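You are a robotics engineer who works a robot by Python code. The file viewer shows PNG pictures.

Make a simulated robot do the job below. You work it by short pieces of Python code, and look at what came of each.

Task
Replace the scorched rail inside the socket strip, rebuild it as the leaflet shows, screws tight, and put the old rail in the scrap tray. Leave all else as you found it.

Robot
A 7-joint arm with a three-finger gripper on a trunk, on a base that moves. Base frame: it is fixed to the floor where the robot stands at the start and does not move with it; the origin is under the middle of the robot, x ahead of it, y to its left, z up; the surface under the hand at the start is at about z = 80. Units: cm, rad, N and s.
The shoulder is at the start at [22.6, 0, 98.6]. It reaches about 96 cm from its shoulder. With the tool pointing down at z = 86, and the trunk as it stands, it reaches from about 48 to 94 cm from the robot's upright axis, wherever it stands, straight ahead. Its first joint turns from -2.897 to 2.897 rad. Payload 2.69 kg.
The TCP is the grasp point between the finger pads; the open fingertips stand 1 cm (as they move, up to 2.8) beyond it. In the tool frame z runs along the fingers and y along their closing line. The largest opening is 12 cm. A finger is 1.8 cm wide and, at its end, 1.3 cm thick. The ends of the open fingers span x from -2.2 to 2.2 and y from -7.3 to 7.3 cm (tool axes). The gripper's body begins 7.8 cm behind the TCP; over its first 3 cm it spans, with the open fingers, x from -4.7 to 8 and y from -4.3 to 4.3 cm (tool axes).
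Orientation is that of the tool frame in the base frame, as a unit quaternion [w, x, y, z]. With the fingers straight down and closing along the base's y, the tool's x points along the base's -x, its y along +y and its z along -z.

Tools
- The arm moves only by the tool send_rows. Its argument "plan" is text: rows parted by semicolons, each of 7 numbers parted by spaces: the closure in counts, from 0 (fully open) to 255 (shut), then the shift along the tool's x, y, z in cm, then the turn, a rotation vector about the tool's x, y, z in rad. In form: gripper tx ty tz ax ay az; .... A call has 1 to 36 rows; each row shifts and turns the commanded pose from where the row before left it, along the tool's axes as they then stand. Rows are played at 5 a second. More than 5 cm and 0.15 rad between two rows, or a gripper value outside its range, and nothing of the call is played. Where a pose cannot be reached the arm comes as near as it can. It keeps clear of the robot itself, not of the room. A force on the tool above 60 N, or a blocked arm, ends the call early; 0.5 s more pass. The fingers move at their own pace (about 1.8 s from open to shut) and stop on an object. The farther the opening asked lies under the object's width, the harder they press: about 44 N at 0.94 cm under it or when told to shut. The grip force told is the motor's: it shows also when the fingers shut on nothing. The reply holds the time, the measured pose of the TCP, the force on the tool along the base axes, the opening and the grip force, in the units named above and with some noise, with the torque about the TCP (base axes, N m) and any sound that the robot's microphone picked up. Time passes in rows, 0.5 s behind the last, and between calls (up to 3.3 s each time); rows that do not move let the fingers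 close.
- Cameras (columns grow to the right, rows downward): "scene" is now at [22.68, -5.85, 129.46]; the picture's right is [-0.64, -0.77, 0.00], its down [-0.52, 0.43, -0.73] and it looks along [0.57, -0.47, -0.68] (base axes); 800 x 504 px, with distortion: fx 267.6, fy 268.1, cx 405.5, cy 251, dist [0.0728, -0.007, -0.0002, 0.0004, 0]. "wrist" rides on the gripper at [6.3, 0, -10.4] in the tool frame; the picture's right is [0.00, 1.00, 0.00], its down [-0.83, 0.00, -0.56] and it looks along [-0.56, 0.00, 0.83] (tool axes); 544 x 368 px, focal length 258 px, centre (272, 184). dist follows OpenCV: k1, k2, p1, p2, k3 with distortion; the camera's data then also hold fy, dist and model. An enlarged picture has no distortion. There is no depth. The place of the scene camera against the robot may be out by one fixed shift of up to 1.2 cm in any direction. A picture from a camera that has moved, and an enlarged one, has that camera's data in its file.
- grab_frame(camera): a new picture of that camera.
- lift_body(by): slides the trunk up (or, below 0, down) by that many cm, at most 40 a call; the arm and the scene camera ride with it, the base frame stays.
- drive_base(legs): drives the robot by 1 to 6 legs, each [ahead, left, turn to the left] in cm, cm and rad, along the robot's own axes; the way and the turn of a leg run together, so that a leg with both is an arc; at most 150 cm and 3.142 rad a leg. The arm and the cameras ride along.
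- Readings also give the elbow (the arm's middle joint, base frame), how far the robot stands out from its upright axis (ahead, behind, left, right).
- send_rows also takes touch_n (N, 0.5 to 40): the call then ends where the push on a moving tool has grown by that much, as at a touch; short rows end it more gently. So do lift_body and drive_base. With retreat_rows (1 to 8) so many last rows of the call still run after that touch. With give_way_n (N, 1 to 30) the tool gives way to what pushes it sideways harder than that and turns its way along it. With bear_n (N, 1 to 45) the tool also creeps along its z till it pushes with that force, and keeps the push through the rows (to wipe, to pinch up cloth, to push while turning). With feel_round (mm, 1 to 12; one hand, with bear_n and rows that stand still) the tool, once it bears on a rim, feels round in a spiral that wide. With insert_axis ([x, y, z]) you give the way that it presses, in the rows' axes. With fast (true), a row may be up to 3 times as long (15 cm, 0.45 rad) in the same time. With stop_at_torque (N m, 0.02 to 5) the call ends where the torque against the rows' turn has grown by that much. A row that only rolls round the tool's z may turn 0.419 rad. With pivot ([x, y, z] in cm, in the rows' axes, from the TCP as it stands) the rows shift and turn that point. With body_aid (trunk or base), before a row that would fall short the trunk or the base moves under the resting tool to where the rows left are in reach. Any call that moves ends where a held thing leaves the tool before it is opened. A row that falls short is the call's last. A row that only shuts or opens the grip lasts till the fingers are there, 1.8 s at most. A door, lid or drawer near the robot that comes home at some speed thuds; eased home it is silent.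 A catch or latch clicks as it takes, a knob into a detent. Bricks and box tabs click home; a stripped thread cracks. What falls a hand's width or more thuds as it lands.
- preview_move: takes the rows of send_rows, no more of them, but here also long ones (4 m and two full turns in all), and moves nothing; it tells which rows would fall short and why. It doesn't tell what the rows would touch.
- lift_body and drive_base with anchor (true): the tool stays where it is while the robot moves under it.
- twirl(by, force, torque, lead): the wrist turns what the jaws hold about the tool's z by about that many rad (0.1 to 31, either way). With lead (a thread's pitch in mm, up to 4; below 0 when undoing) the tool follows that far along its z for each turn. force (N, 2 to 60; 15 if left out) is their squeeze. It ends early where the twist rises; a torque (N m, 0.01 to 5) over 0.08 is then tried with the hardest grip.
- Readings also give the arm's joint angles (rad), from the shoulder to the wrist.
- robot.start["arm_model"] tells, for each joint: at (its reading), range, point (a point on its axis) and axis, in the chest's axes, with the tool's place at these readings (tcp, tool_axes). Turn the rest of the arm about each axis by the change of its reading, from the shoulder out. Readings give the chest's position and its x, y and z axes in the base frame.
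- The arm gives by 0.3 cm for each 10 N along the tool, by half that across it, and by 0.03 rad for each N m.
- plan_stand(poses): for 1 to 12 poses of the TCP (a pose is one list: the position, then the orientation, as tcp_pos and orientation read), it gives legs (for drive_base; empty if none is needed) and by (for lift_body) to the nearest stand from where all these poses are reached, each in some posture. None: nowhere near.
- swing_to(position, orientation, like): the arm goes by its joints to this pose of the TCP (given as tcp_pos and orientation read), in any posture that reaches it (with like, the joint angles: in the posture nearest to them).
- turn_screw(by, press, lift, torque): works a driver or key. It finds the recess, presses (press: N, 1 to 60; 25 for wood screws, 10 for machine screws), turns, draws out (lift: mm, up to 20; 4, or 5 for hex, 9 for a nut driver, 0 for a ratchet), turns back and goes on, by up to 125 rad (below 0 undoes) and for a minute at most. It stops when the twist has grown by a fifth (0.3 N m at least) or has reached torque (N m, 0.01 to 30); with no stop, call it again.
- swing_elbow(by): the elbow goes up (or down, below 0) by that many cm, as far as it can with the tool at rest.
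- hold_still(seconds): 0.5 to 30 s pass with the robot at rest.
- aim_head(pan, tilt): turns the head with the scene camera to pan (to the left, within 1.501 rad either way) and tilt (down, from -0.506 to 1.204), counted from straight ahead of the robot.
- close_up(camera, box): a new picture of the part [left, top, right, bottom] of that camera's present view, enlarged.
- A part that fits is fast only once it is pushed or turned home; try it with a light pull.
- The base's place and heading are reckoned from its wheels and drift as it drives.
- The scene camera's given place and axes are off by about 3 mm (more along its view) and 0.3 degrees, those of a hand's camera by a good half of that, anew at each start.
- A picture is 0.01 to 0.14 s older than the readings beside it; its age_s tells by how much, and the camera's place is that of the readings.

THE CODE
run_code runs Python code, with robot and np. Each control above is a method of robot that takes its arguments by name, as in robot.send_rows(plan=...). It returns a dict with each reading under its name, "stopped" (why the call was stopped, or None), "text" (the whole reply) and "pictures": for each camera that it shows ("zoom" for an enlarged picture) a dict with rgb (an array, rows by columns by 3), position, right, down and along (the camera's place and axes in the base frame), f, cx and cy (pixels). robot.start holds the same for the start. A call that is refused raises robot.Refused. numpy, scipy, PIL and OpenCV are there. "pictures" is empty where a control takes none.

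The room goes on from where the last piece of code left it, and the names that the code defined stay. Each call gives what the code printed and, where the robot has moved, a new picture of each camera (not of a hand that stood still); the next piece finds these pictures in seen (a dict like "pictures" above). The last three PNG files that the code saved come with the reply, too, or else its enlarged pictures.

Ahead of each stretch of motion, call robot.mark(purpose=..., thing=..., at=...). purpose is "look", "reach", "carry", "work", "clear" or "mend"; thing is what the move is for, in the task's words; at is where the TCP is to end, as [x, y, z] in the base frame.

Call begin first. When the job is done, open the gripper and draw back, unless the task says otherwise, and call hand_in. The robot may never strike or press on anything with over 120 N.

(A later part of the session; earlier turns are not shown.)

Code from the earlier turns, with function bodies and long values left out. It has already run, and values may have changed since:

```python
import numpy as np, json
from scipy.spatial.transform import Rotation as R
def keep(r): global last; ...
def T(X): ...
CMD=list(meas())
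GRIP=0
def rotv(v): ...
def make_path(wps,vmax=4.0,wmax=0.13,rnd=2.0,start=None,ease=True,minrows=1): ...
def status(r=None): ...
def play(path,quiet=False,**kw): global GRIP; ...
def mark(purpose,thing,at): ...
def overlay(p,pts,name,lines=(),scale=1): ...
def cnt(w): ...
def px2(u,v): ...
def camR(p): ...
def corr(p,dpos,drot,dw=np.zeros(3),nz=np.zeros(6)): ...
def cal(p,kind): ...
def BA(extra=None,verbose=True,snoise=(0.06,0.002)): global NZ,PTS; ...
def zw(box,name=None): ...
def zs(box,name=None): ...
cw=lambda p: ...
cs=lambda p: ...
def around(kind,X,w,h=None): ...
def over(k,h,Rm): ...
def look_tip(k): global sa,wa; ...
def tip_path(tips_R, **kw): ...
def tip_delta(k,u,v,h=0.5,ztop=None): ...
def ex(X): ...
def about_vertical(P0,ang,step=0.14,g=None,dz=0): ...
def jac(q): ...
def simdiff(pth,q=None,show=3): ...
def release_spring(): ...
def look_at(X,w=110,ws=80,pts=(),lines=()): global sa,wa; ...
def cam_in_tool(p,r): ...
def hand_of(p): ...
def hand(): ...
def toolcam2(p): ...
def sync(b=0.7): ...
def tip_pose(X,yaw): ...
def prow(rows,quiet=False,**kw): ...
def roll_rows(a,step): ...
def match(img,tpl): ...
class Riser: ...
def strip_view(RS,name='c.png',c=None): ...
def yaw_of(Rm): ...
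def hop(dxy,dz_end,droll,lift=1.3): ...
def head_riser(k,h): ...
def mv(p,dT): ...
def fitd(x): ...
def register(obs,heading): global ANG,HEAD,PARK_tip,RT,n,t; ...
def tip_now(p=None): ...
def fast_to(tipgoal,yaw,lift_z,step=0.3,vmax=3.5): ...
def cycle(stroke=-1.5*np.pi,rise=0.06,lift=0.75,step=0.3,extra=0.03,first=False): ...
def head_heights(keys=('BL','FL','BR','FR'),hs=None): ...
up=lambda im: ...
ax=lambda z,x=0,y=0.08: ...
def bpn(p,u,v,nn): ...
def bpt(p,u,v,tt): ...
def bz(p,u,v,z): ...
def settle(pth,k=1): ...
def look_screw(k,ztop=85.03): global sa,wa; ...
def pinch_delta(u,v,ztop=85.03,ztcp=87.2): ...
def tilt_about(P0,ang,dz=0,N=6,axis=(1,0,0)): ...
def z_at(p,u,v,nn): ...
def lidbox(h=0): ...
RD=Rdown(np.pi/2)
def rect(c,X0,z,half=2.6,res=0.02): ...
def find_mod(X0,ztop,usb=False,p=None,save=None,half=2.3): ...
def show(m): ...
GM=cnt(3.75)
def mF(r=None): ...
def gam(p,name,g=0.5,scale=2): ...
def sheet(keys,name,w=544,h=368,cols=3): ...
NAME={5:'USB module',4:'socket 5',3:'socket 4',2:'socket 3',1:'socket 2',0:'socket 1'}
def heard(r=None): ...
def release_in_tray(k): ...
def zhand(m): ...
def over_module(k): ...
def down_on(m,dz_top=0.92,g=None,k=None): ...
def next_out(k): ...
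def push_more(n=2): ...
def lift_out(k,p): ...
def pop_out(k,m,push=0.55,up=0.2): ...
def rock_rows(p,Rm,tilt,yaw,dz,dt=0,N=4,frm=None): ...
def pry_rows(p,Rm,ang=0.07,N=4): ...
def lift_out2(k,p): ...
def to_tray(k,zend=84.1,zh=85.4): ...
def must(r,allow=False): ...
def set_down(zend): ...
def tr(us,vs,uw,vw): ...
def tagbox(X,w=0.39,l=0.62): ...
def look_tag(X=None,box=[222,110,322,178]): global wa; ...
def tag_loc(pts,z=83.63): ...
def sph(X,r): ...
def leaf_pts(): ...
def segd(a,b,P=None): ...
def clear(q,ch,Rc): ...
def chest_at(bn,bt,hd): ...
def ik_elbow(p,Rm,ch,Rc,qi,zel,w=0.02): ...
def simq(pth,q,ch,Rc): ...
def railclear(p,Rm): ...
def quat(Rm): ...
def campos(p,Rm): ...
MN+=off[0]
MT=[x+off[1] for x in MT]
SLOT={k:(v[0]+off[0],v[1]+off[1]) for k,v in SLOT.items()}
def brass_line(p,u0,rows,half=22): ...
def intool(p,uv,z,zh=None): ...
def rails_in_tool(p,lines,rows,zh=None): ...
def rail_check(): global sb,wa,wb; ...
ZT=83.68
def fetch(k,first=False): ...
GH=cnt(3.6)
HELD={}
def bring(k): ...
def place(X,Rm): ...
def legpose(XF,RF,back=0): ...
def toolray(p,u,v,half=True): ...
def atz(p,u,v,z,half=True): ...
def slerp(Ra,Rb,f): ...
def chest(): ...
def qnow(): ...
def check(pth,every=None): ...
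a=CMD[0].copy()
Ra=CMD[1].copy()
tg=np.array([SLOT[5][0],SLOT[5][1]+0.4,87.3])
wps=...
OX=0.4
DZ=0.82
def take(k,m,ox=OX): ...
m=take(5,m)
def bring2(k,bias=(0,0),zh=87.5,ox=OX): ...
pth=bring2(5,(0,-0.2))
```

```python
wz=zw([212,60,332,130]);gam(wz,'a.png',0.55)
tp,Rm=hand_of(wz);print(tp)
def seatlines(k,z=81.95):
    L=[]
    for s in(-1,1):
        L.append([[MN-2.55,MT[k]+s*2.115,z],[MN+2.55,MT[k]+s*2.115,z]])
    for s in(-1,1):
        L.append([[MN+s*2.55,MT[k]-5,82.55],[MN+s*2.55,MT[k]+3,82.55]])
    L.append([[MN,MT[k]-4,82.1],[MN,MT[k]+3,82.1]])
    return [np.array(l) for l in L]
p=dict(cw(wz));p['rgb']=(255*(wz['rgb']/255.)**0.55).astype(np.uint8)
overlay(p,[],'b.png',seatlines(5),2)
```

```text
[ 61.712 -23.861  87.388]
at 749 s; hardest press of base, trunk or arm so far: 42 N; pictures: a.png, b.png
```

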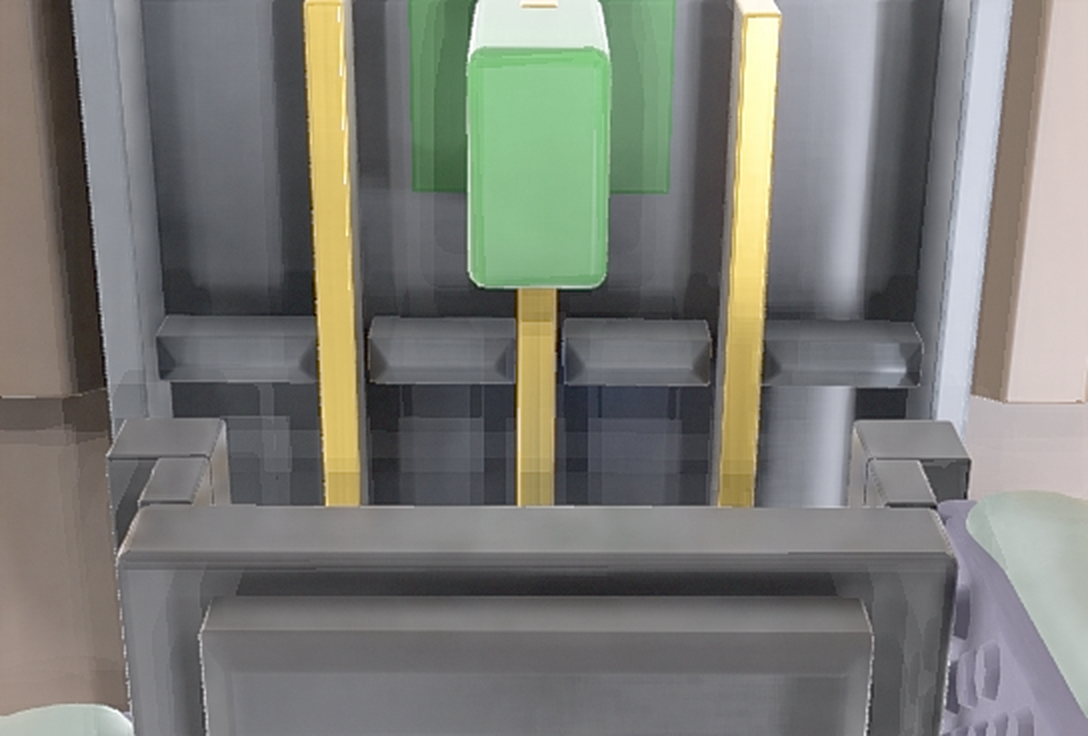

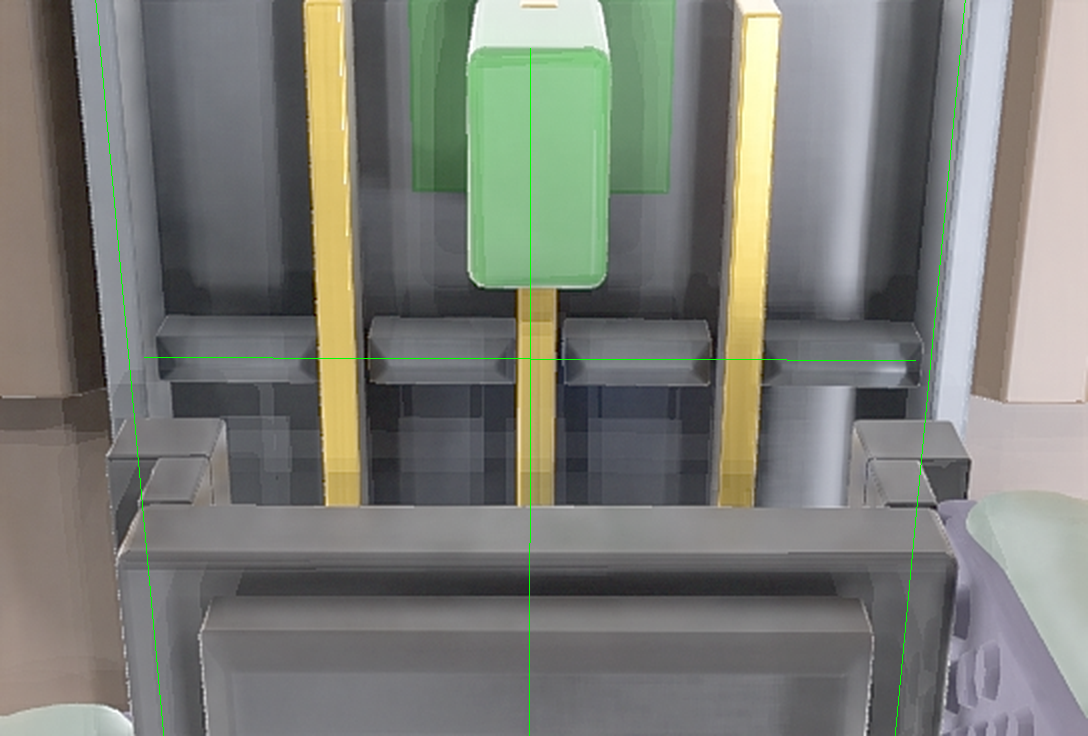

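```python
def seat(k,d,extra=0.12):
    tp,_=hand();zend=84.55+HELD['h']-extra
    a=CMD[0].copy();b=a+[d[0],d[1],0];Rm=CMD[1].copy()
    if len(d)>2: Rm=rotv([0,0,d[2]])@Rm
    dz=zend-tp[2]
    pth=make_path([(b+[0,0,-0.4],Rm,None),(b+[0,0,dz],Rm,None)],vmax=0.33,rnd=0.15,ease=False)
    r=play(pth,touch_n=9,quiet=True)
    print('  hand',hand()[0].round(2),'aim z %.2f'%zend,'F',T(r['wrist_force']).round(1),'M',T(r['torque']).round(2),r['stopped'] and r['stopped'][:18],heard(),'w',r['gripper_width'])
    return r
mark('work',NAME[5],[MN+0.06,MT[5]+OX,85.34])
r=seat(5,(0,0.27))
wz=zw([182,50,362,200]);gam(wz,'a.png',0.6)
sa=zs([490,250,580,315],'b.png')
```

```text
hand [ 61.67 -23.66  85.4 ] aim z 85.22 F [ 0.7 -0.1 -0.8] M [ 0.06 -0.04 -0.01] None [] w 4.38
at 751 s; hardest press of base, trunk or arm so far: 42 N; pictures: scene, wrist, a.png, b.png
```

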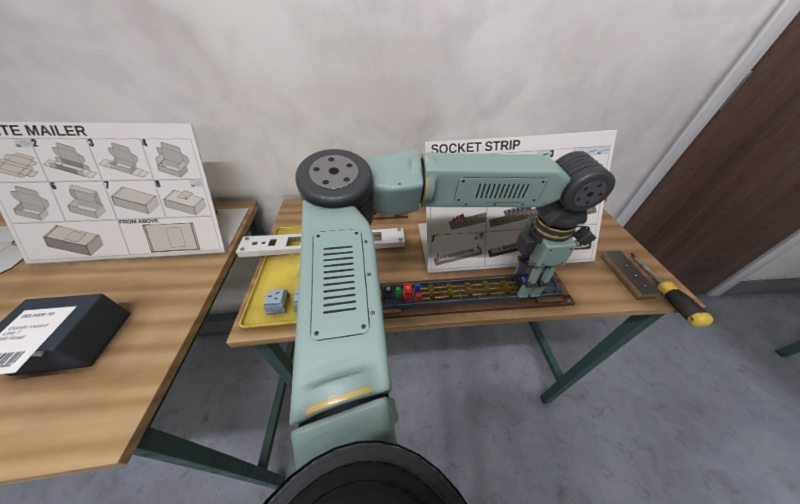

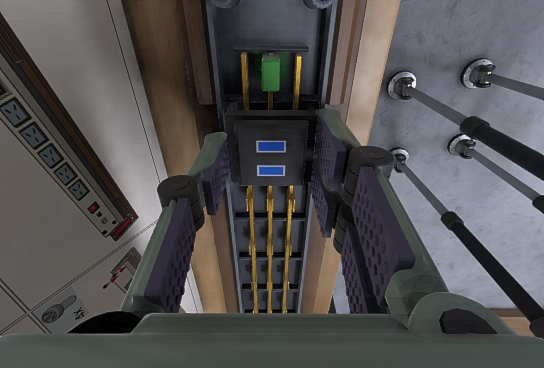

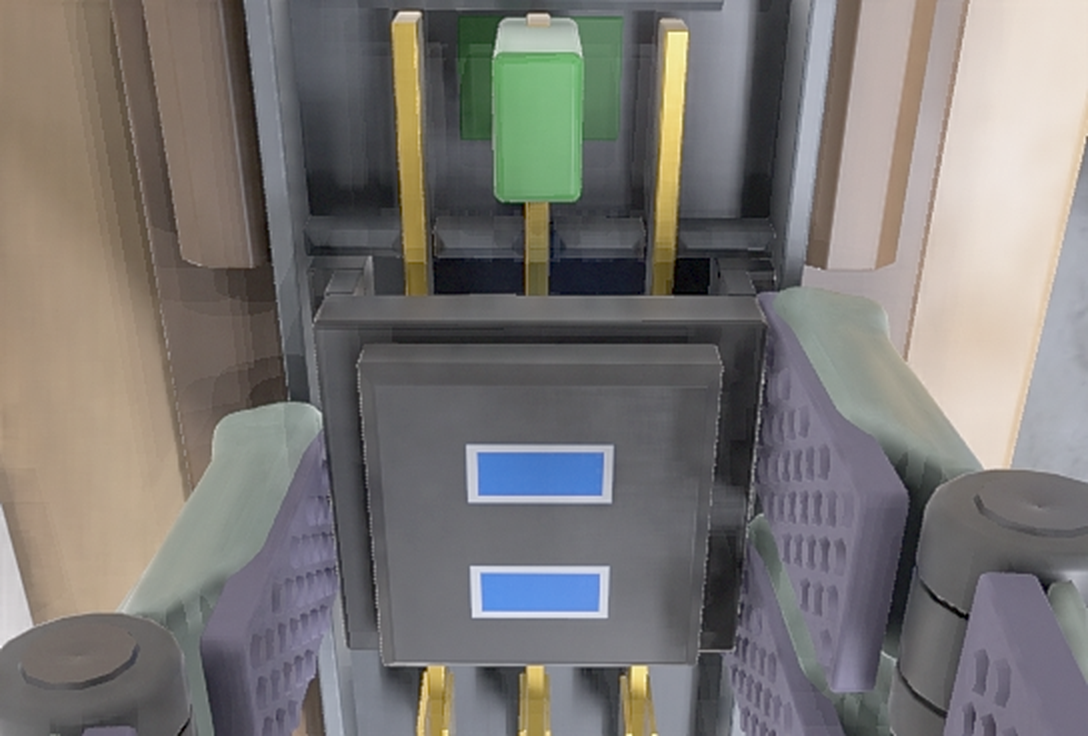

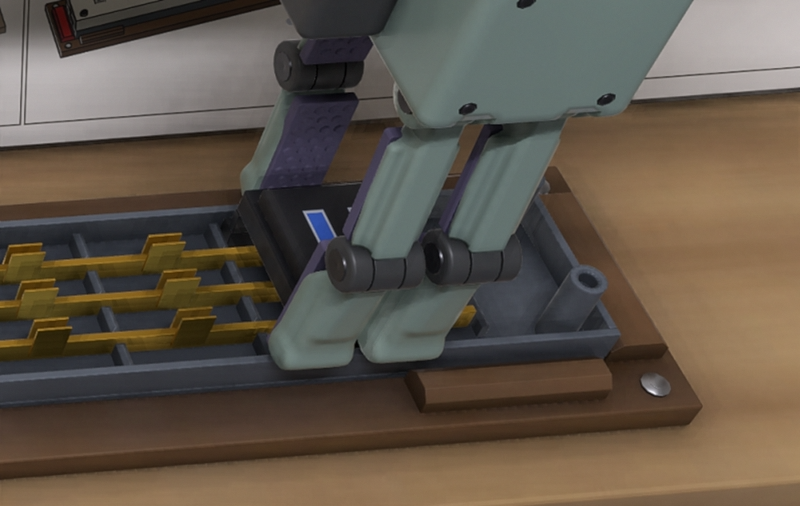

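```python
a=CMD[0].copy();Rm=CMD[1].copy()
r=play([(a+[0,0,-z],Rm,GH) for z in(0.14,0.27,0.38)],touch_n=9)
print(hand()[0],heard())
m=find_mod([MN,MT[5]],84.55,True);show(m);print(zhand(m)-84.55)
```

```text
t=752.4 tcp [ 61.74 -23.6   85.39] cmd [ 61.74 -23.6   85.39] rot err [0. 0. 0.] F [0.5 0.8 0.6] M [ 0.03 -0.09  0.  ] w 4.38 gf 32.0 stop stopped in row 3: the force on the tool changed by as much as was asked; the commanded pose now lies on the row's line, as far along as the tool got
   q [-0.005, 1.801, 1.585, 1.812, 1.351, 1.504, -0.017] elbow [ 59.  12. 111.] trunk [-60.2, 1.2]
   >> joints allow a turn about the tool's z of: [2.967, -3.142] | heard: snap | hardest press of base, trunk or arm so far: 42 N | stopped in row 3: the force on the tool changed by as much as was asked; the commanded pose now lies on the row's line, as far along as the tool got
[ 61.754 -23.616  85.412] ['heard: snap']
  module [ 61.7  -23.96  84.55] ang -0.002 scale 1.009 in tool [0.35 0.06 0.86] dyaw -0.003 hand [ 61.75 -23.62  85.41]
0.7604089508159007
at 752 s; hardest press of base, trunk or arm so far: 42 N; pictures: scene, wrist, 1009_zoom.png
```

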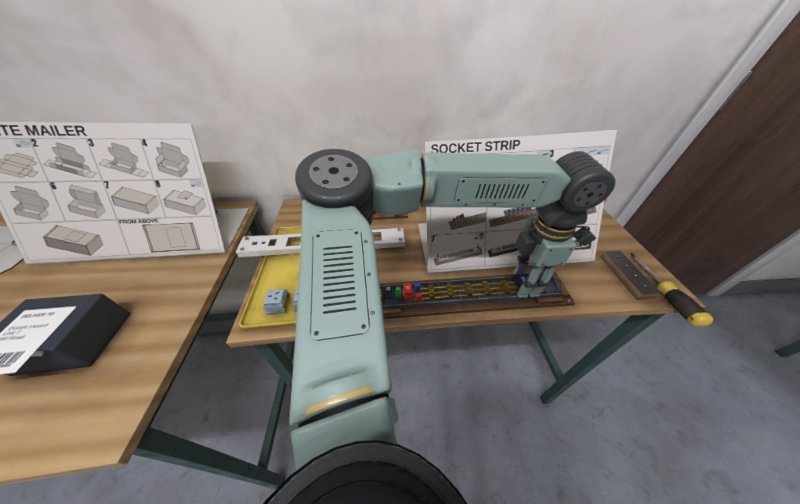

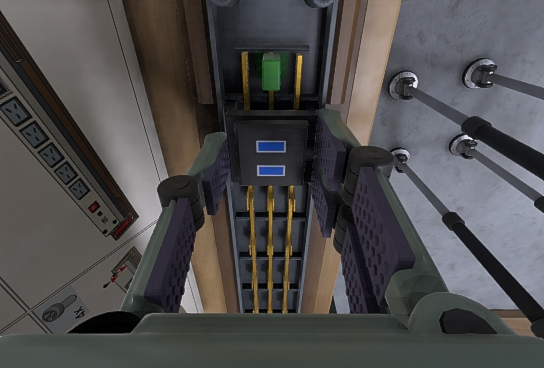

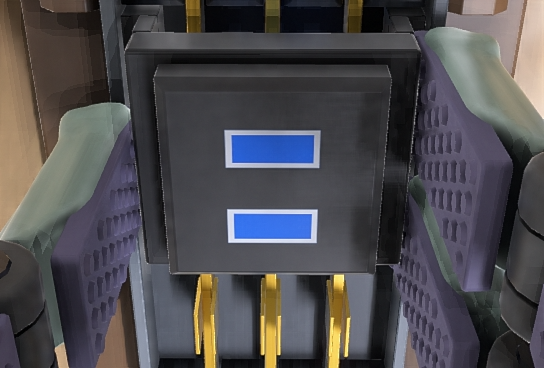

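```python
def fetch2(k,prev,bias=(0.1,-0.1)):
    a=CMD[0].copy();Ra=CMD[1].copy()
    mark('clear',NAME[prev],a+[0,0,2.8])
    must(play([(a,Ra,cnt(5.4))],quiet=True))
    tg=np.array([SLOT[k][0]+0.06+bias[0],SLOT[k][1]+OX+bias[1],87.3]);mark('reach',NAME[k],np.r_[tg[:2],ZT+DZ])
    wps=[(np.r_[a[:2],88.1],RD,cnt(5.7)),(np.array([62.3,min(a[1]+4,5),88.9]),RD,None),(np.array([62.6+0.3*(tg[0]-62.6),8,88.9]),RD,None),(np.r_[tg[0],tg[1]-1.5,88.7],RD,None),(tg,RD,None)]
    must(play(make_path(wps,vmax=3.8,rnd=1.2),quiet=True))
    m=find_mod(SLOT[k],ZT,k==5);show(m)
    return m
m=fetch2(4,5)
m=take(4,m);status()
wz=zw([182,90,362,230],'a.png')
```

```text
module [62.87 30.82 83.68] ang -0.004 scale 1.005 in tool [0.12 0.06 3.47] dyaw -0.004 hand [62.96 30.97 87.15]
  module [62.82 30.77 83.68] ang -0.003 scale 1.002 in tool [0.47 0.05 0.79] dyaw -0.004 hand [62.87 31.24 84.47]
  last step [ 0.01 -0.01  0.05]
  module [62.76 30.78 83.68] ang -0.004 scale 0.989 in tool [0.57 0.07 0.69] dyaw -0.002 hand [62.83 31.35 84.37]
  w 4.41 33.9 top below tcp 0.82
t=759.9 tcp [63.06 31.35 84.52] cmd [63.14 31.4  84.77] rot err [-0.008  0.006  0.003] F [ 0.2 -0.  -0.8] M [-0.    0.03  0.02] w 4.41 gf 33.9 stop None
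   q [-1.309, 1.63, 1.466, 1.965, 1.468, 1.649, 1.117] elbow [ 29.  44. 106.] trunk [-60.2, 1.2]
   >> mean force: [-0.03, -0.13, 0.11] | joints allow a turn about the tool's z of: [1.745, -4.189] | hardest press of base, trunk or arm so far: 42 N
at 760 s; hardest press of base, trunk or arm so far: 42 N; pictures: scene, wrist, a.png
```

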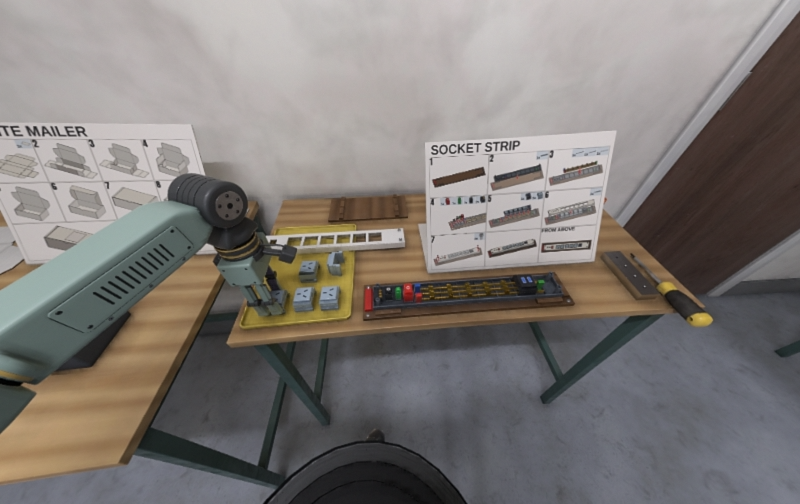

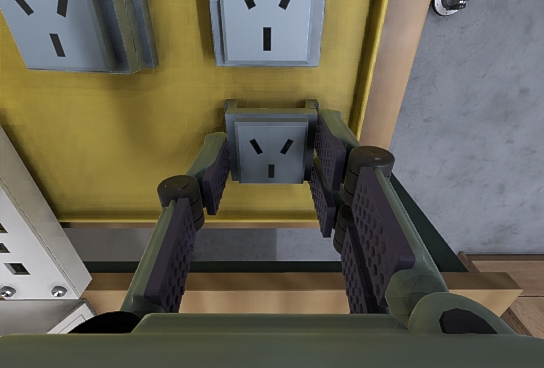

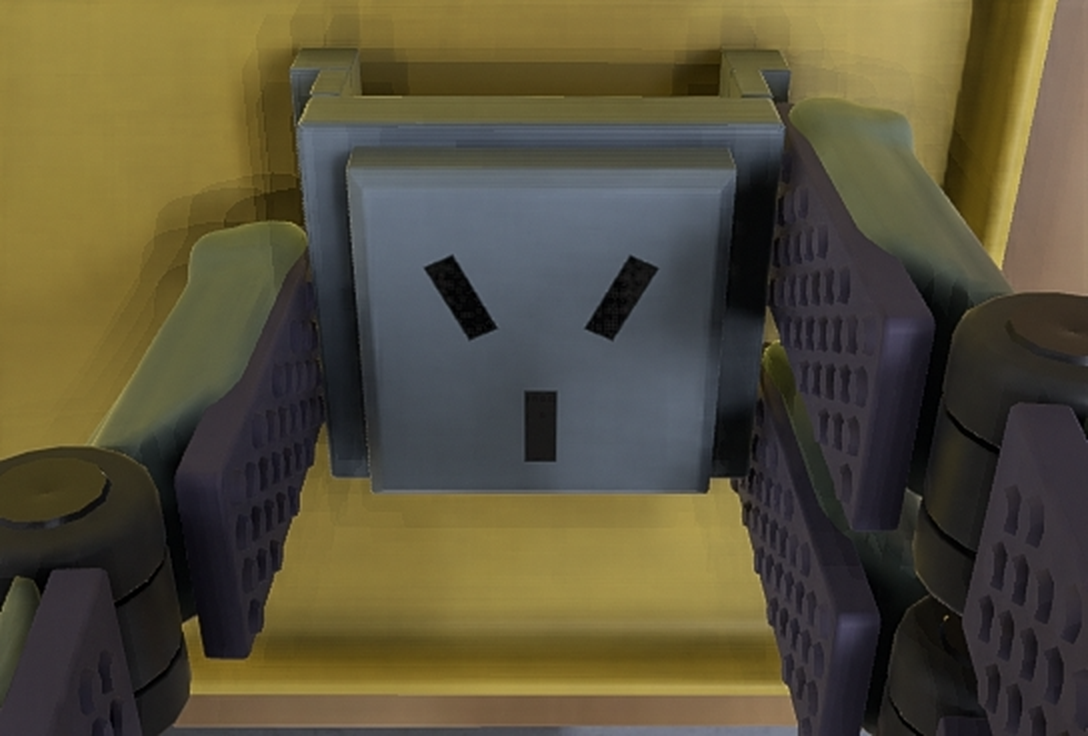

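```python
CAMT=np.array([6.385,0.07,-10.392])
def locs(m):return CAMT+(m['loc']-CAMT)/m['sc']
def hand_avg(N=6):
    H=[hand() for _ in range(N)];return np.mean([h[0] for h in H],0),R.from_matrix(np.array([h[1] for h in H])).mean().as_matrix()
def sync2(N=6):
    p,Rm=hand_avg(N);print('  sync',(p-CMD[0]).round(2),R.from_matrix(Rm@CMD[1].T).as_rotvec().round(3));CMD[0]=p;CMD[1]=Rm
def held_now(k):
    tp,Rm=hand();X=tp+Rm@HELD['loc'];m=find_mod(X[:2],X[2],k==5);return locs(m),m
def gap(k):
    l,m=held_now(k)
    nb=find_mod([MN,MT[k+1]],84.55,k+1==5,half=1.7);ln=locs(nb)
    Rm=hand_avg(3)[1];rel=Rm@(ln-l)   # neighbour minus held, table frame
    ang=nb['dyaw']-m['dyaw']
    d=rel+np.array([0,4.235,0])
    print('  held',l.round(2),'was',HELD['loc'].round(2),'neighbour',ln.round(2),'correction',d.round(2),'dyaw %.3f'%ang,'nb at',nb['X'].round(2),'hand',nb['tp'].round(2))
    return d,ang
HELD['loc']=locs(HELD['m']);print(HELD['loc'])
sync2()
pth=bring2(4,(0,0.0),ox=HELD['loc'][0])
must(play(pth));assert last['gripper_width']>4.2
wz=zw([162,0,382,200],'a.png')
d,ang=gap(4)
```

```text
[0.504 0.068 0.82 ]
  sync [-0.31 -0.05 -0.4 ] [-0.005  0.008  0.002]
t=765.0 tcp [ 62.04 -19.51  87.61] cmd [ 61.75 -19.3   87.5 ] rot err [ 0.004 -0.001 -0.001] F [-0.4 -0.2  0.6] M [0.01 0.01 0.02] w 4.41 gf 33.2 stop None
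   q [-0.127, 1.854, 1.546, 1.892, 1.297, 1.508, 0.021] elbow [ 58.  16. 113.] trunk [-60.2, 1.2]
   >> joints allow a turn about the tool's z of: [2.967, -3.142] | hardest press of base, trunk or arm so far: 42 N
  held [0.52 0.07 0.8 ] was [0.5  0.07 0.82] neighbour [4.62 0.25 3.05] correction [-0.18  0.14 -2.26] dyaw -0.003 nb at [ 61.7  -24.03  84.55] hand [ 61.95 -19.42  87.57]
at 765 s; hardest press of base, trunk or arm so far: 42 N; pictures: scene, wrist, a.png
```

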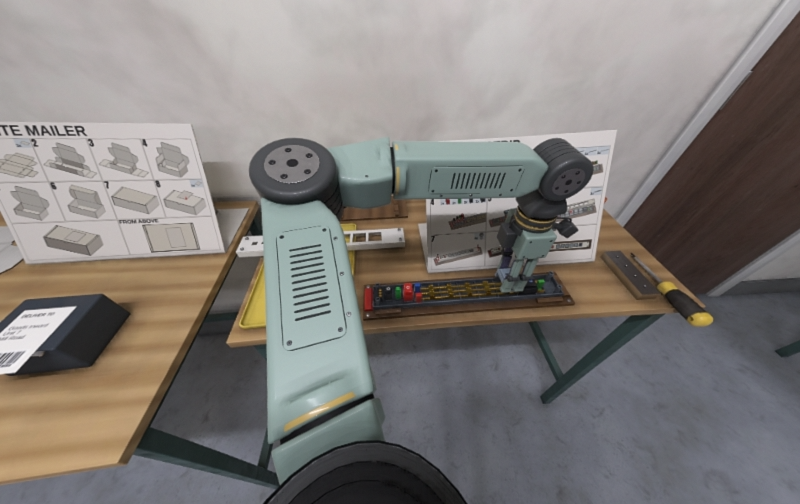

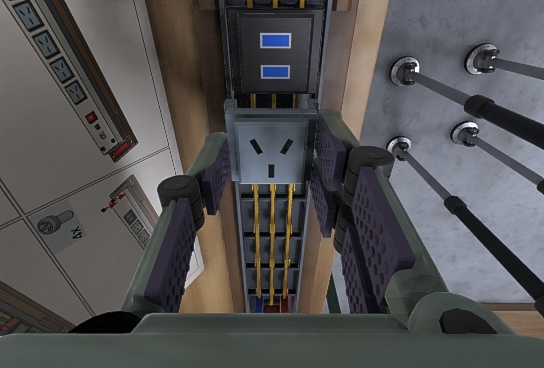

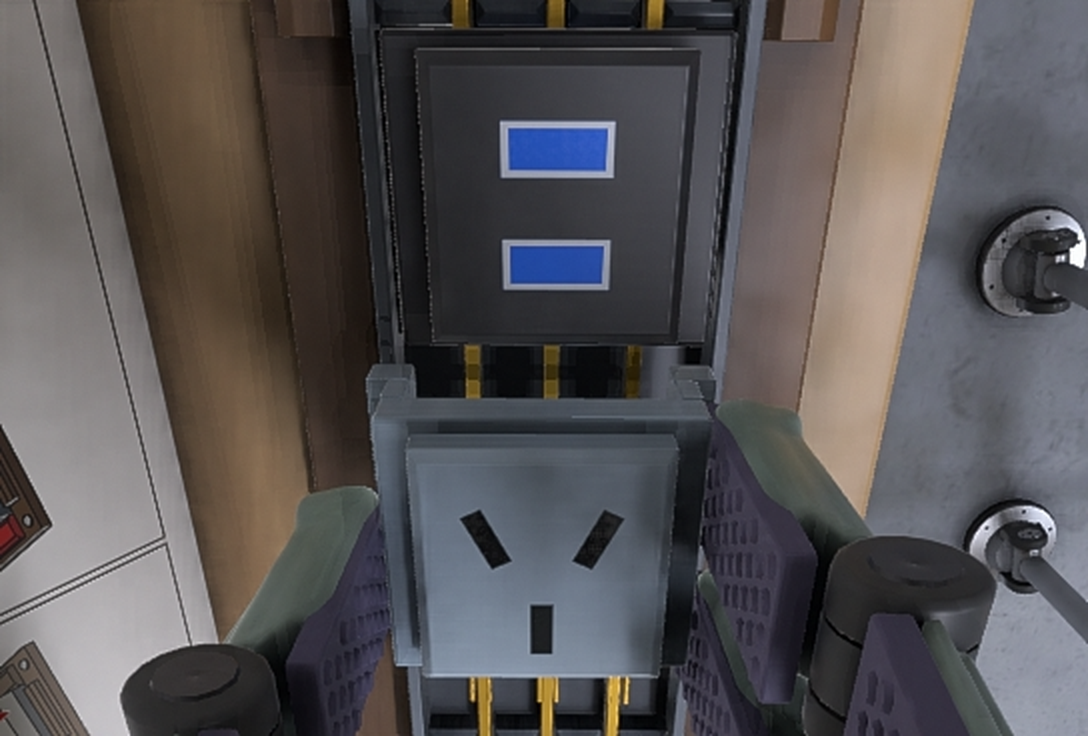

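```python
def seat(k,d,ang=0,extra=0.42):
    mark('work',NAME[k],CMD[0]+d)
    a=CMD[0].copy();b=a+[d[0],d[1],0];Rm=rotv([0,0,ang])@CMD[1]
    pth=make_path([(b+[0,0,-0.3],Rm,None),(b+[0,0,d[2]+0.1],Rm,None)],vmax=0.36,rnd=0.12,ease=False)
    pth+=[(b+[0,0,d[2]+0.1-(extra+0.1)*f],Rm,GRIP) for f in(0.36,0.68,1.0)]
    r=play(pth,touch_n=9,quiet=True);h=heard()
    print('  hand',hand_avg(3)[0].round(2),'F',T(r['wrist_force']).round(1),'M',T(r['torque']).round(2),r['stopped'] and r['stopped'][:18],'of',len(pth),h,'w',r['gripper_width'])
    return any('snap' in x for x in h)
ok=seat(4,d);print(ok)
gap(4)
wz=zw([162,0,382,200],'a.png')
```

```text
hand [ 61.75 -19.29  85.92] F [-0.1 -2.9  1.8] M [-0.07  0.03  0.03] stopped in row 8:  of 10 [] w 4.41
False
  held [0.52 0.07 0.8 ] was [0.5  0.07 0.82] neighbour [4.78 0.1  1.32] correction [-0.03 -0.03 -0.53] dyaw -0.001 nb at [ 61.66 -24.07  84.55] hand [ 61.75 -19.29  85.92]
at 767 s; hardest press of base, trunk or arm so far: 42 N; pictures: scene, wrist, a.png
```

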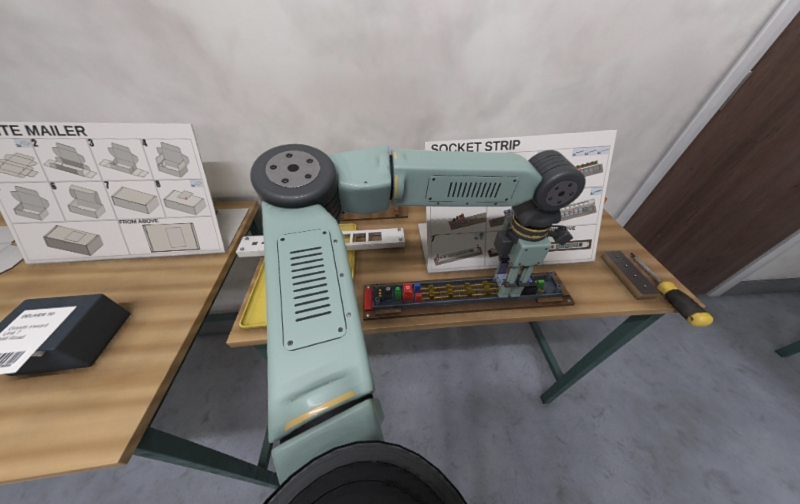

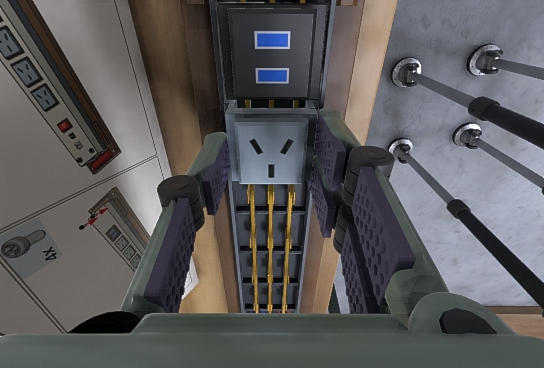

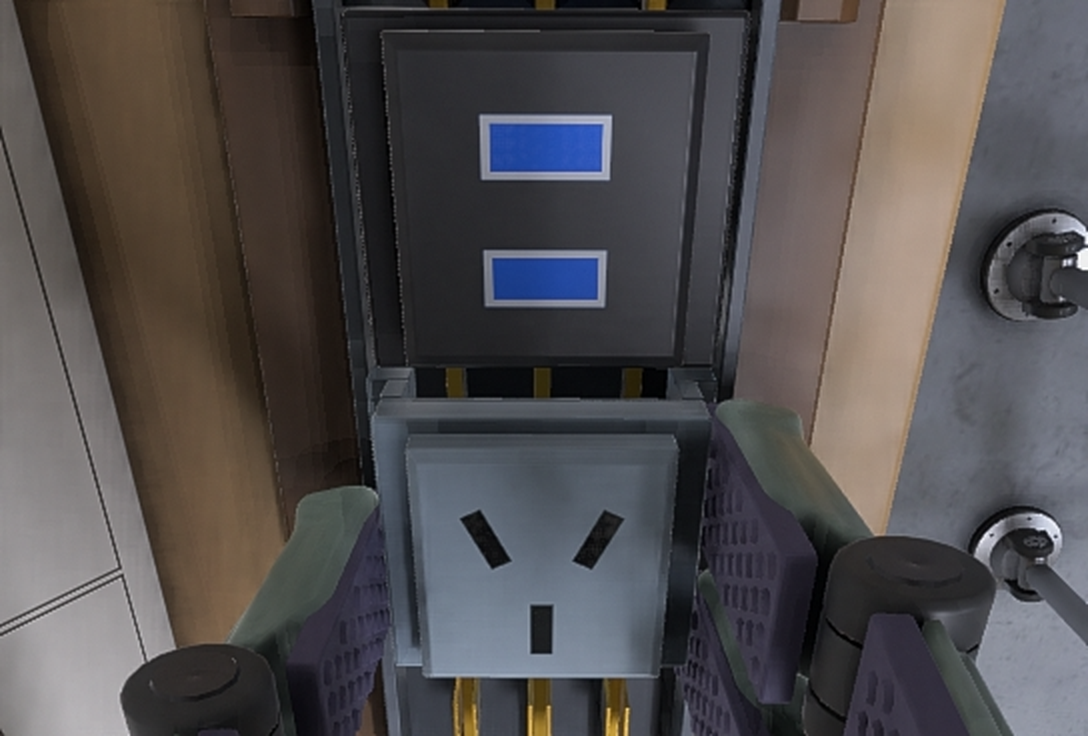

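```python
wz=zw([212,70,332,140]);gam(wz,'a.png',0.5)
sa=zs([470,255,550,315],'b.png')
print(np.mean([T(robot.grab_frame(camera='wrist').get('wrist_force',[0,0,0])) for _ in range(1)],0))
```

```text
[0. 0. 0.]
at 767 s; hardest press of base, trunk or arm so far: 42 N; pictures: a.png, b.png
```

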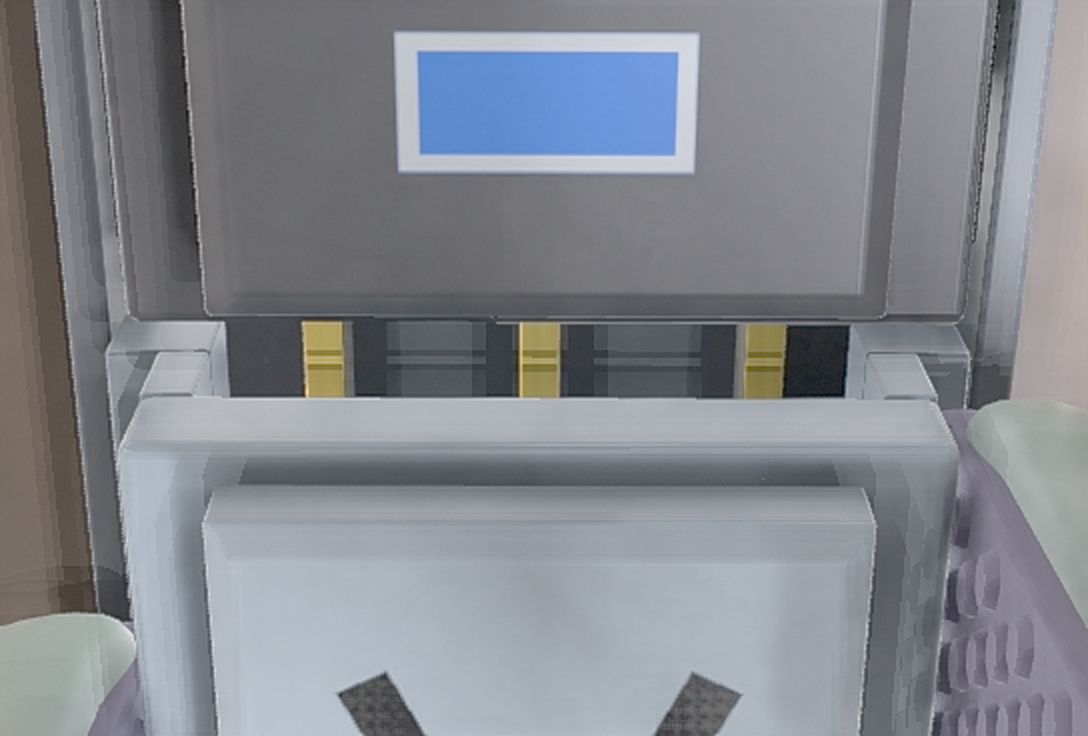

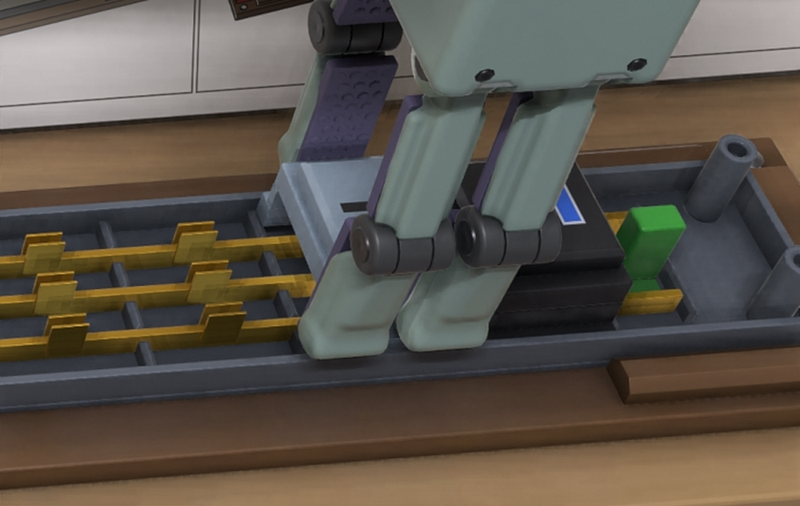

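```python
a=CMD[0].copy();Rm=CMD[1].copy()
pth=[(a+[0,-0.08,0],Rm,GH)]+[(a+[0,-0.09,-z],Rm,GH) for z in(0.18,0.36,0.54,0.7,0.85,0.98)]
r=play(pth,touch_n=9);print(heard())
gap(4);
```

```text
t=768.8 tcp [ 61.87 -19.24  85.92] cmd [ 61.87 -19.24  85.92] rot err [0. 0. 0.] F [-0.2 -0.9 -0.9] M [-0.02  0.    0.04] w 4.41 gf 33.1 stop stopped in row 6: the force on the tool changed by as much as was asked; the commanded pose now lies on the row's line, as far along as the tool got
   q [-0.131, 1.834, 1.574, 1.911, 1.325, 1.482, 0.01] elbow [ 58.  17. 112.] trunk [-60.2, 1.1]
   >> joints allow a turn about the tool's z of: [2.967, -3.142] | hardest press of base, trunk or arm so far: 42 N | stopped in row 6: the force on the tool changed by as much as was asked; the commanded pose now lies on the row's line, as far along as the tool got
[]
  held [0.52 0.07 0.8 ] was [0.5  0.07 0.82] neighbour [4.74 0.08 1.31] correction [-0.01  0.01 -0.52] dyaw -0.001 nb at [ 61.66 -24.07  84.55] hand [ 61.74 -19.33  85.87]
at 769 s; hardest press of base, trunk or arm so far: 42 N; pictures: scene, wrist, 1060_zoom.png, 1062_zoom.png
```

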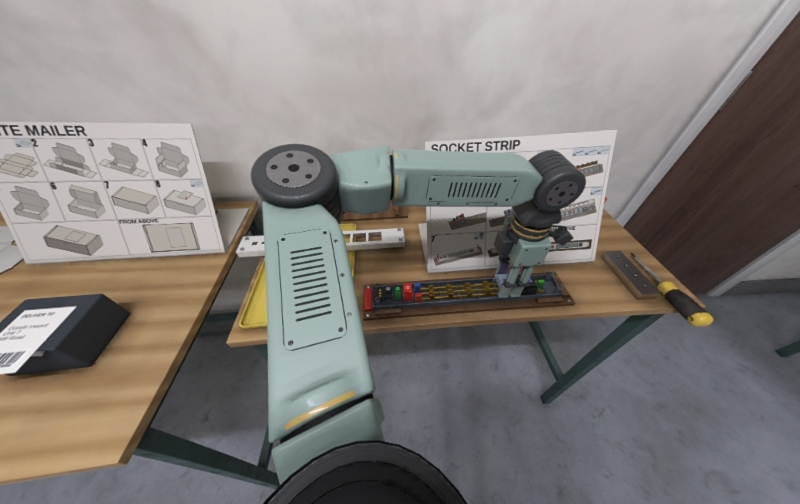

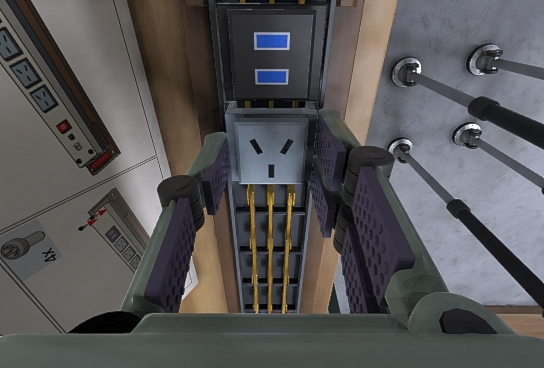

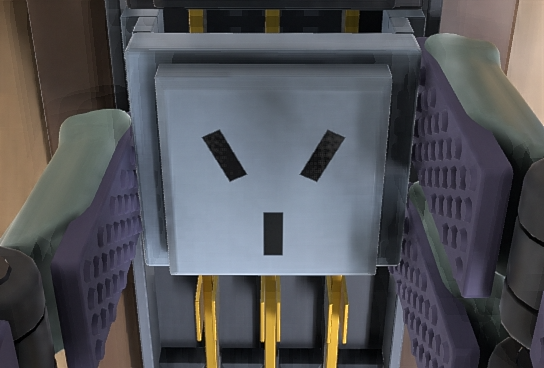

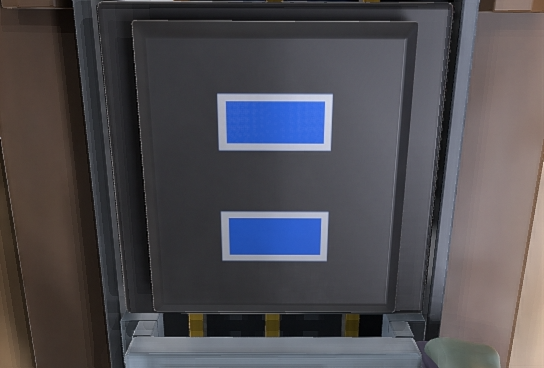

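```python
sa=zs([484,272,512,292],'b.png')
wz=zw([222,165,322,255]);gam(wz,'a.png',0.6)
p=dict(cw(wz));p['rgb']=(255*(wz['rgb']/255.)**0.6).astype(np.uint8)
tp,Rm=hand_of(wz);Xh=tp+Rm@np.array([0.52,0.07,0.8]);print(Xh,tp)
L=[np.array([[MN-2.5,Xh[1]+2.115+4.23*i,Xh[2]-3.3-0.52+zz],[MN+2.5,Xh[1]+2.115+4.23*i,Xh[2]-3.3-0.52+zz]]) for i in(1,2) for zz in(0.7,)]
overlay(p,[],'c.png',L,2)
```

```text
[ 61.67  -19.854  85.074] [ 61.739 -19.335  85.875]
at 769 s; hardest press of base, trunk or arm so far: 42 N; pictures: b.png, a.png, c.png
```

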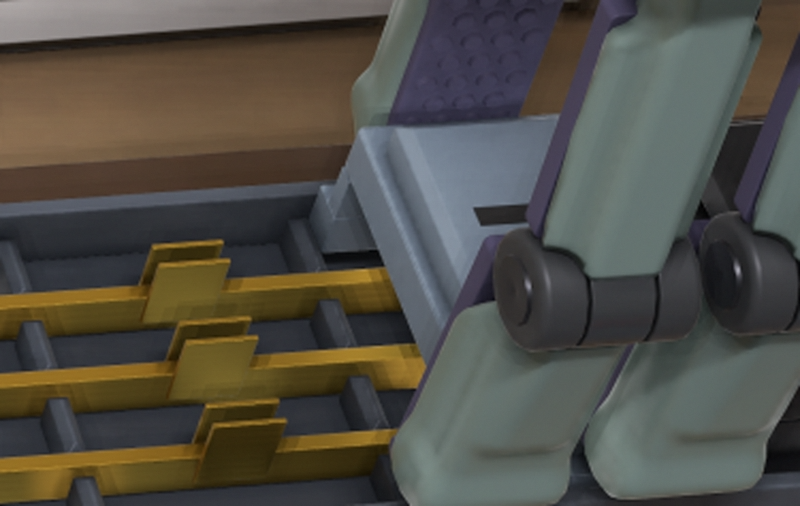

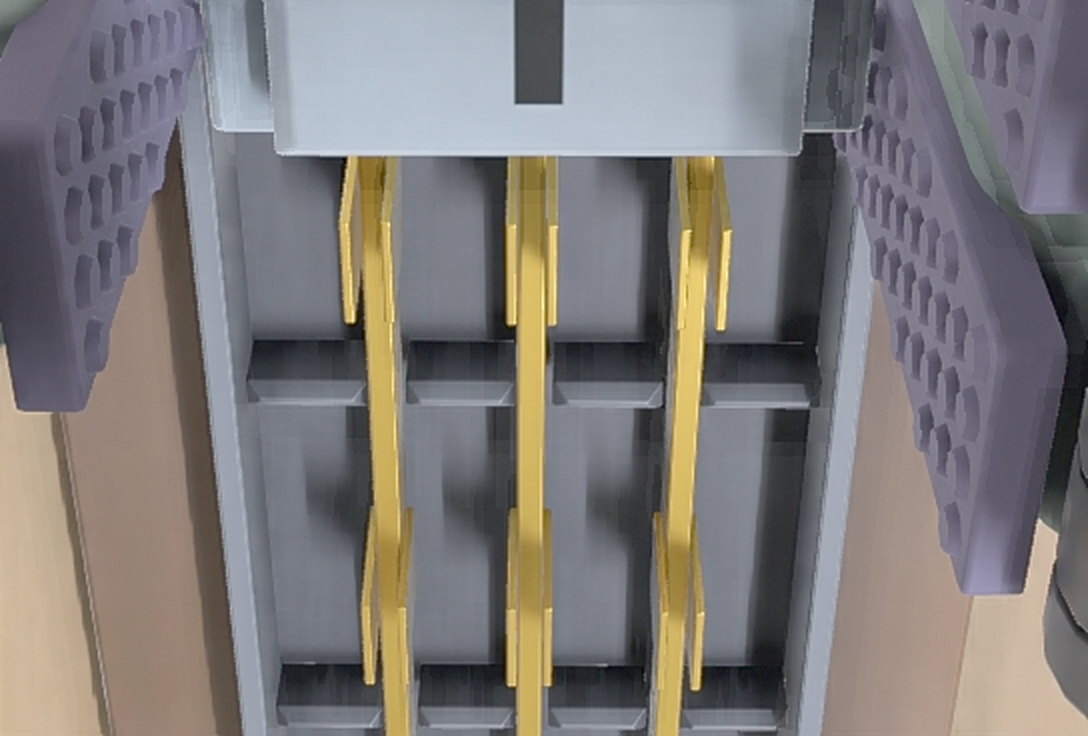

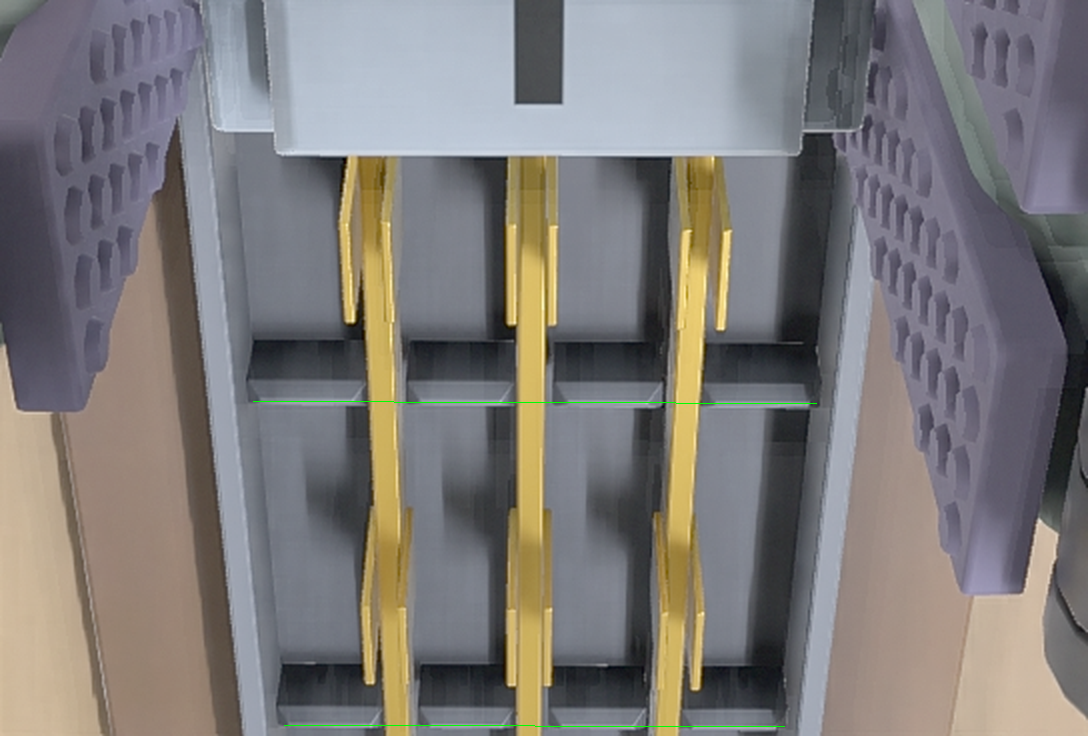

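```python
a=CMD[0].copy();Rm=CMD[1].copy()
r=play([(a,Rm,GH)]*2,bear_n=9,feel_round=1.5);print(heard());print(r['text'][-600:])
gap(4);
```

```text
t=770.9 tcp [ 61.9  -19.25  85.4 ] cmd [ 61.9  -19.25  85.4 ] rot err [0. 0. 0.] F [-0.1 -0.6  0.3] M [-0.01 -0.   -0.02] w 4.41 gf 33.2 stop stopped in row 2: it sank and bears again, or is held from two sides; the commanded pose is now the measured one
   q [-0.133, 1.826, 1.58, 1.909, 1.326, 1.475, 0.017] elbow [ 58.  17. 111.] trunk [-60.2, 1.2]
   >> mean force: [-0.99, -1.65, 5.37] | joints allow a turn about the tool's z of: [2.967, -3.142] | the tool went since the first touch: [-0.01, -0.04, -0.01] | heard: snap | hardest press of base, trunk or arm so far: 42 N | stopped in row 2: it sank and bears again, or is held from two sides; the commanded pose is now the measured one
['heard: snap']
, 0.017]
elbow: [60.23, -6.67, 111.24]
joints allow a turn about the tool's z of: [2.967, -3.142]
the tool went since the first touch: [-0.01, -0.04, -0.01]
trunk travel left (down, up): [-60.2, 1.2]
robot x, y, heading: [3.09, 2.53, -0.178]
stands out: [64.1, 30.6, 30.6, 43.6]
chest position: [15.64, 0.43, 102.52]
chest axes: [[0.9836, -0.1801, 0.0001], [0.1801, 0.9836, 0.0], [0.0, 0.0, 1.0]]
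head pan, tilt: [-0.3, 0.801]
heard: snap
hardest press of base, trunk or arm so far: 42 N
stopped in row 2: it sank and bears again, or is held from two sides; the commanded pose is now the measured one
  held [0.5  0.07 0.83] was [0.5  0.07 0.82] neighbour [4.7  0.09 0.89] correction [-0.02  0.03 -0.03] dyaw 0.002 nb at [ 61.66 -24.15  84.55] hand [ 61.76 -19.44  85.38]
at 771 s; hardest press of base, trunk or arm so far: 42 N; pictures: scene, wrist, 1072_zoom.png, 1074_zoom.png
```

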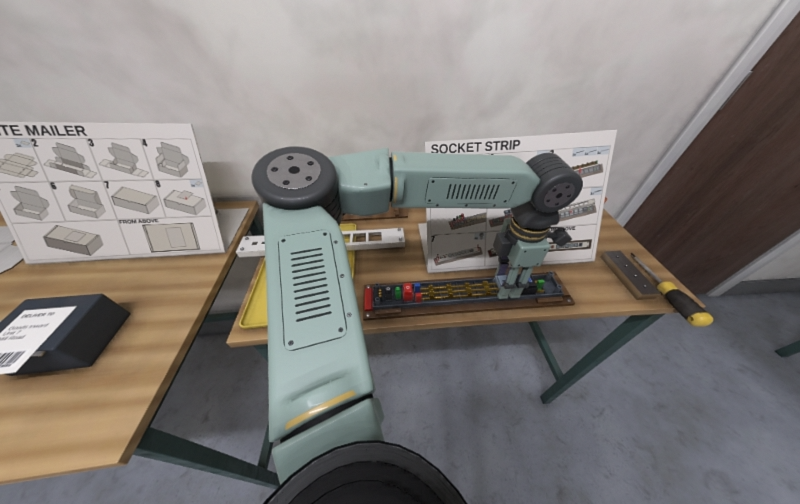

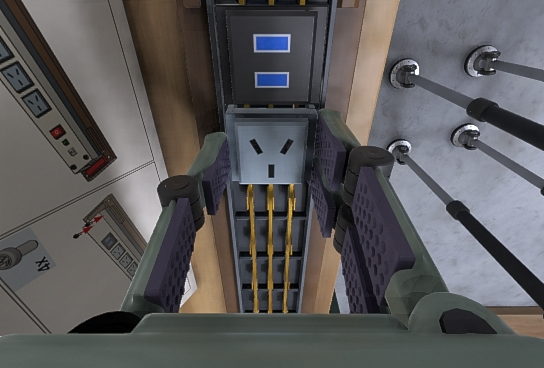

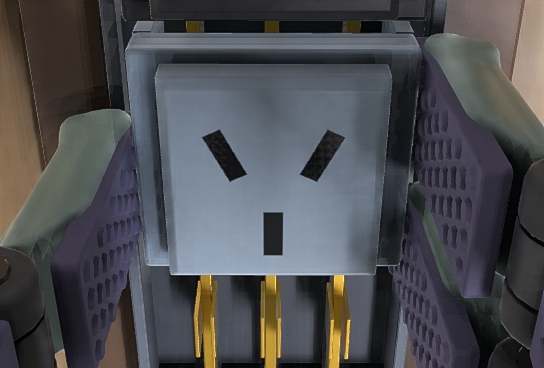

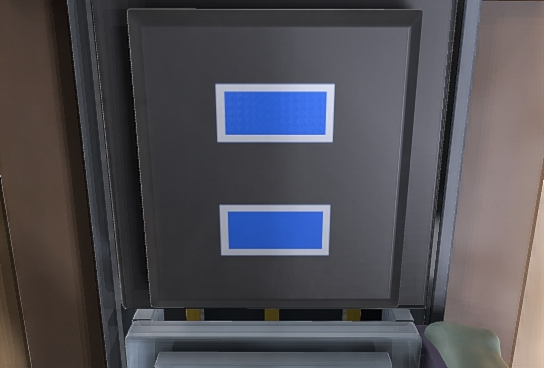

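```python
def gap(k):
    l,m=held_now(k)
    nb=find_mod([MN,MT[k+1]],84.55,k+1==5,half=1.7);ln=locs(nb)
    Rm=hand_avg(3)[1];rel=Rm@(ln-l)
    ang=nb['dyaw']-m['dyaw']
    d=rel+np.array([0,4.2,0])
    print('  held',l.round(2),'was',HELD['loc'].round(2),'neighbour',ln.round(2),'correction',d.round(2),'dyaw %.3f'%ang,'nb at',nb['X'].round(2),'hand',nb['tp'].round(2))
    return d,ang
sync2()
m=fetch2(3,4,bias=(0.1,-0.1))
m=take(3,m);HELD['loc']=locs(m);print(HELD['loc'])
wz=zw([182,90,362,230],'b.png')
pth=bring2(3,(-0.12,0.1),ox=HELD['loc'][0])
must(play(pth));assert last['gripper_width']>4.2
wz=zw([162,0,382,200],'a.png')
d,ang=gap(3)
```

```text
sync [-0.14 -0.19 -0.02] [-0.001 -0.001 -0.001]
  module [71.   25.31 83.68] ang -0.039 scale 1.004 in tool [0.36 0.23 3.7 ] dyaw -0.035 hand [71.24 25.67 87.38]
  module [71.09 25.3  83.68] ang -0.040 scale 1.002 in tool [0.43 0.09 0.81] dyaw -0.005 hand [71.2  25.72 84.49]
  last step [-0.03  0.    0.03]
  module [70.93 25.25 83.68] ang -0.036 scale 1.005 in tool [0.43 0.07 0.96] dyaw -0.003 hand [71.02 25.68 84.64]
  w 4.42 33.3 top below tcp 0.91
[0.461 0.066 0.906]
t=782.6 tcp [ 61.79 -14.76  87.36] cmd [ 61.63 -15.01  87.5 ] rot err [ 0.004  0.007 -0.004] F [-0.5  0.3 -0.5] M [0.01 0.01 0.02] w 4.42 gf 33.7 stop None
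   q [-0.262, 1.868, 1.534, 1.984, 1.279, 1.489, 0.066] elbow [ 56.  21. 113.] trunk [-60.2, 1.2]
   >> joints allow a turn about the tool's z of: [2.967, -3.142] | hardest press of base, trunk or arm so far: 42 N
  held [0.46 0.07 0.92] was [0.46 0.07 0.91] neighbour [5.03 0.04 2.73] correction [ 0.01 -0.37 -1.83] dyaw 0.003 nb at [ 61.63 -19.78  84.55] hand [ 61.69 -14.76  87.33]
at 783 s; hardest press of base, trunk or arm so far: 42 N; pictures: scene, wrist, b.png, a.png
```

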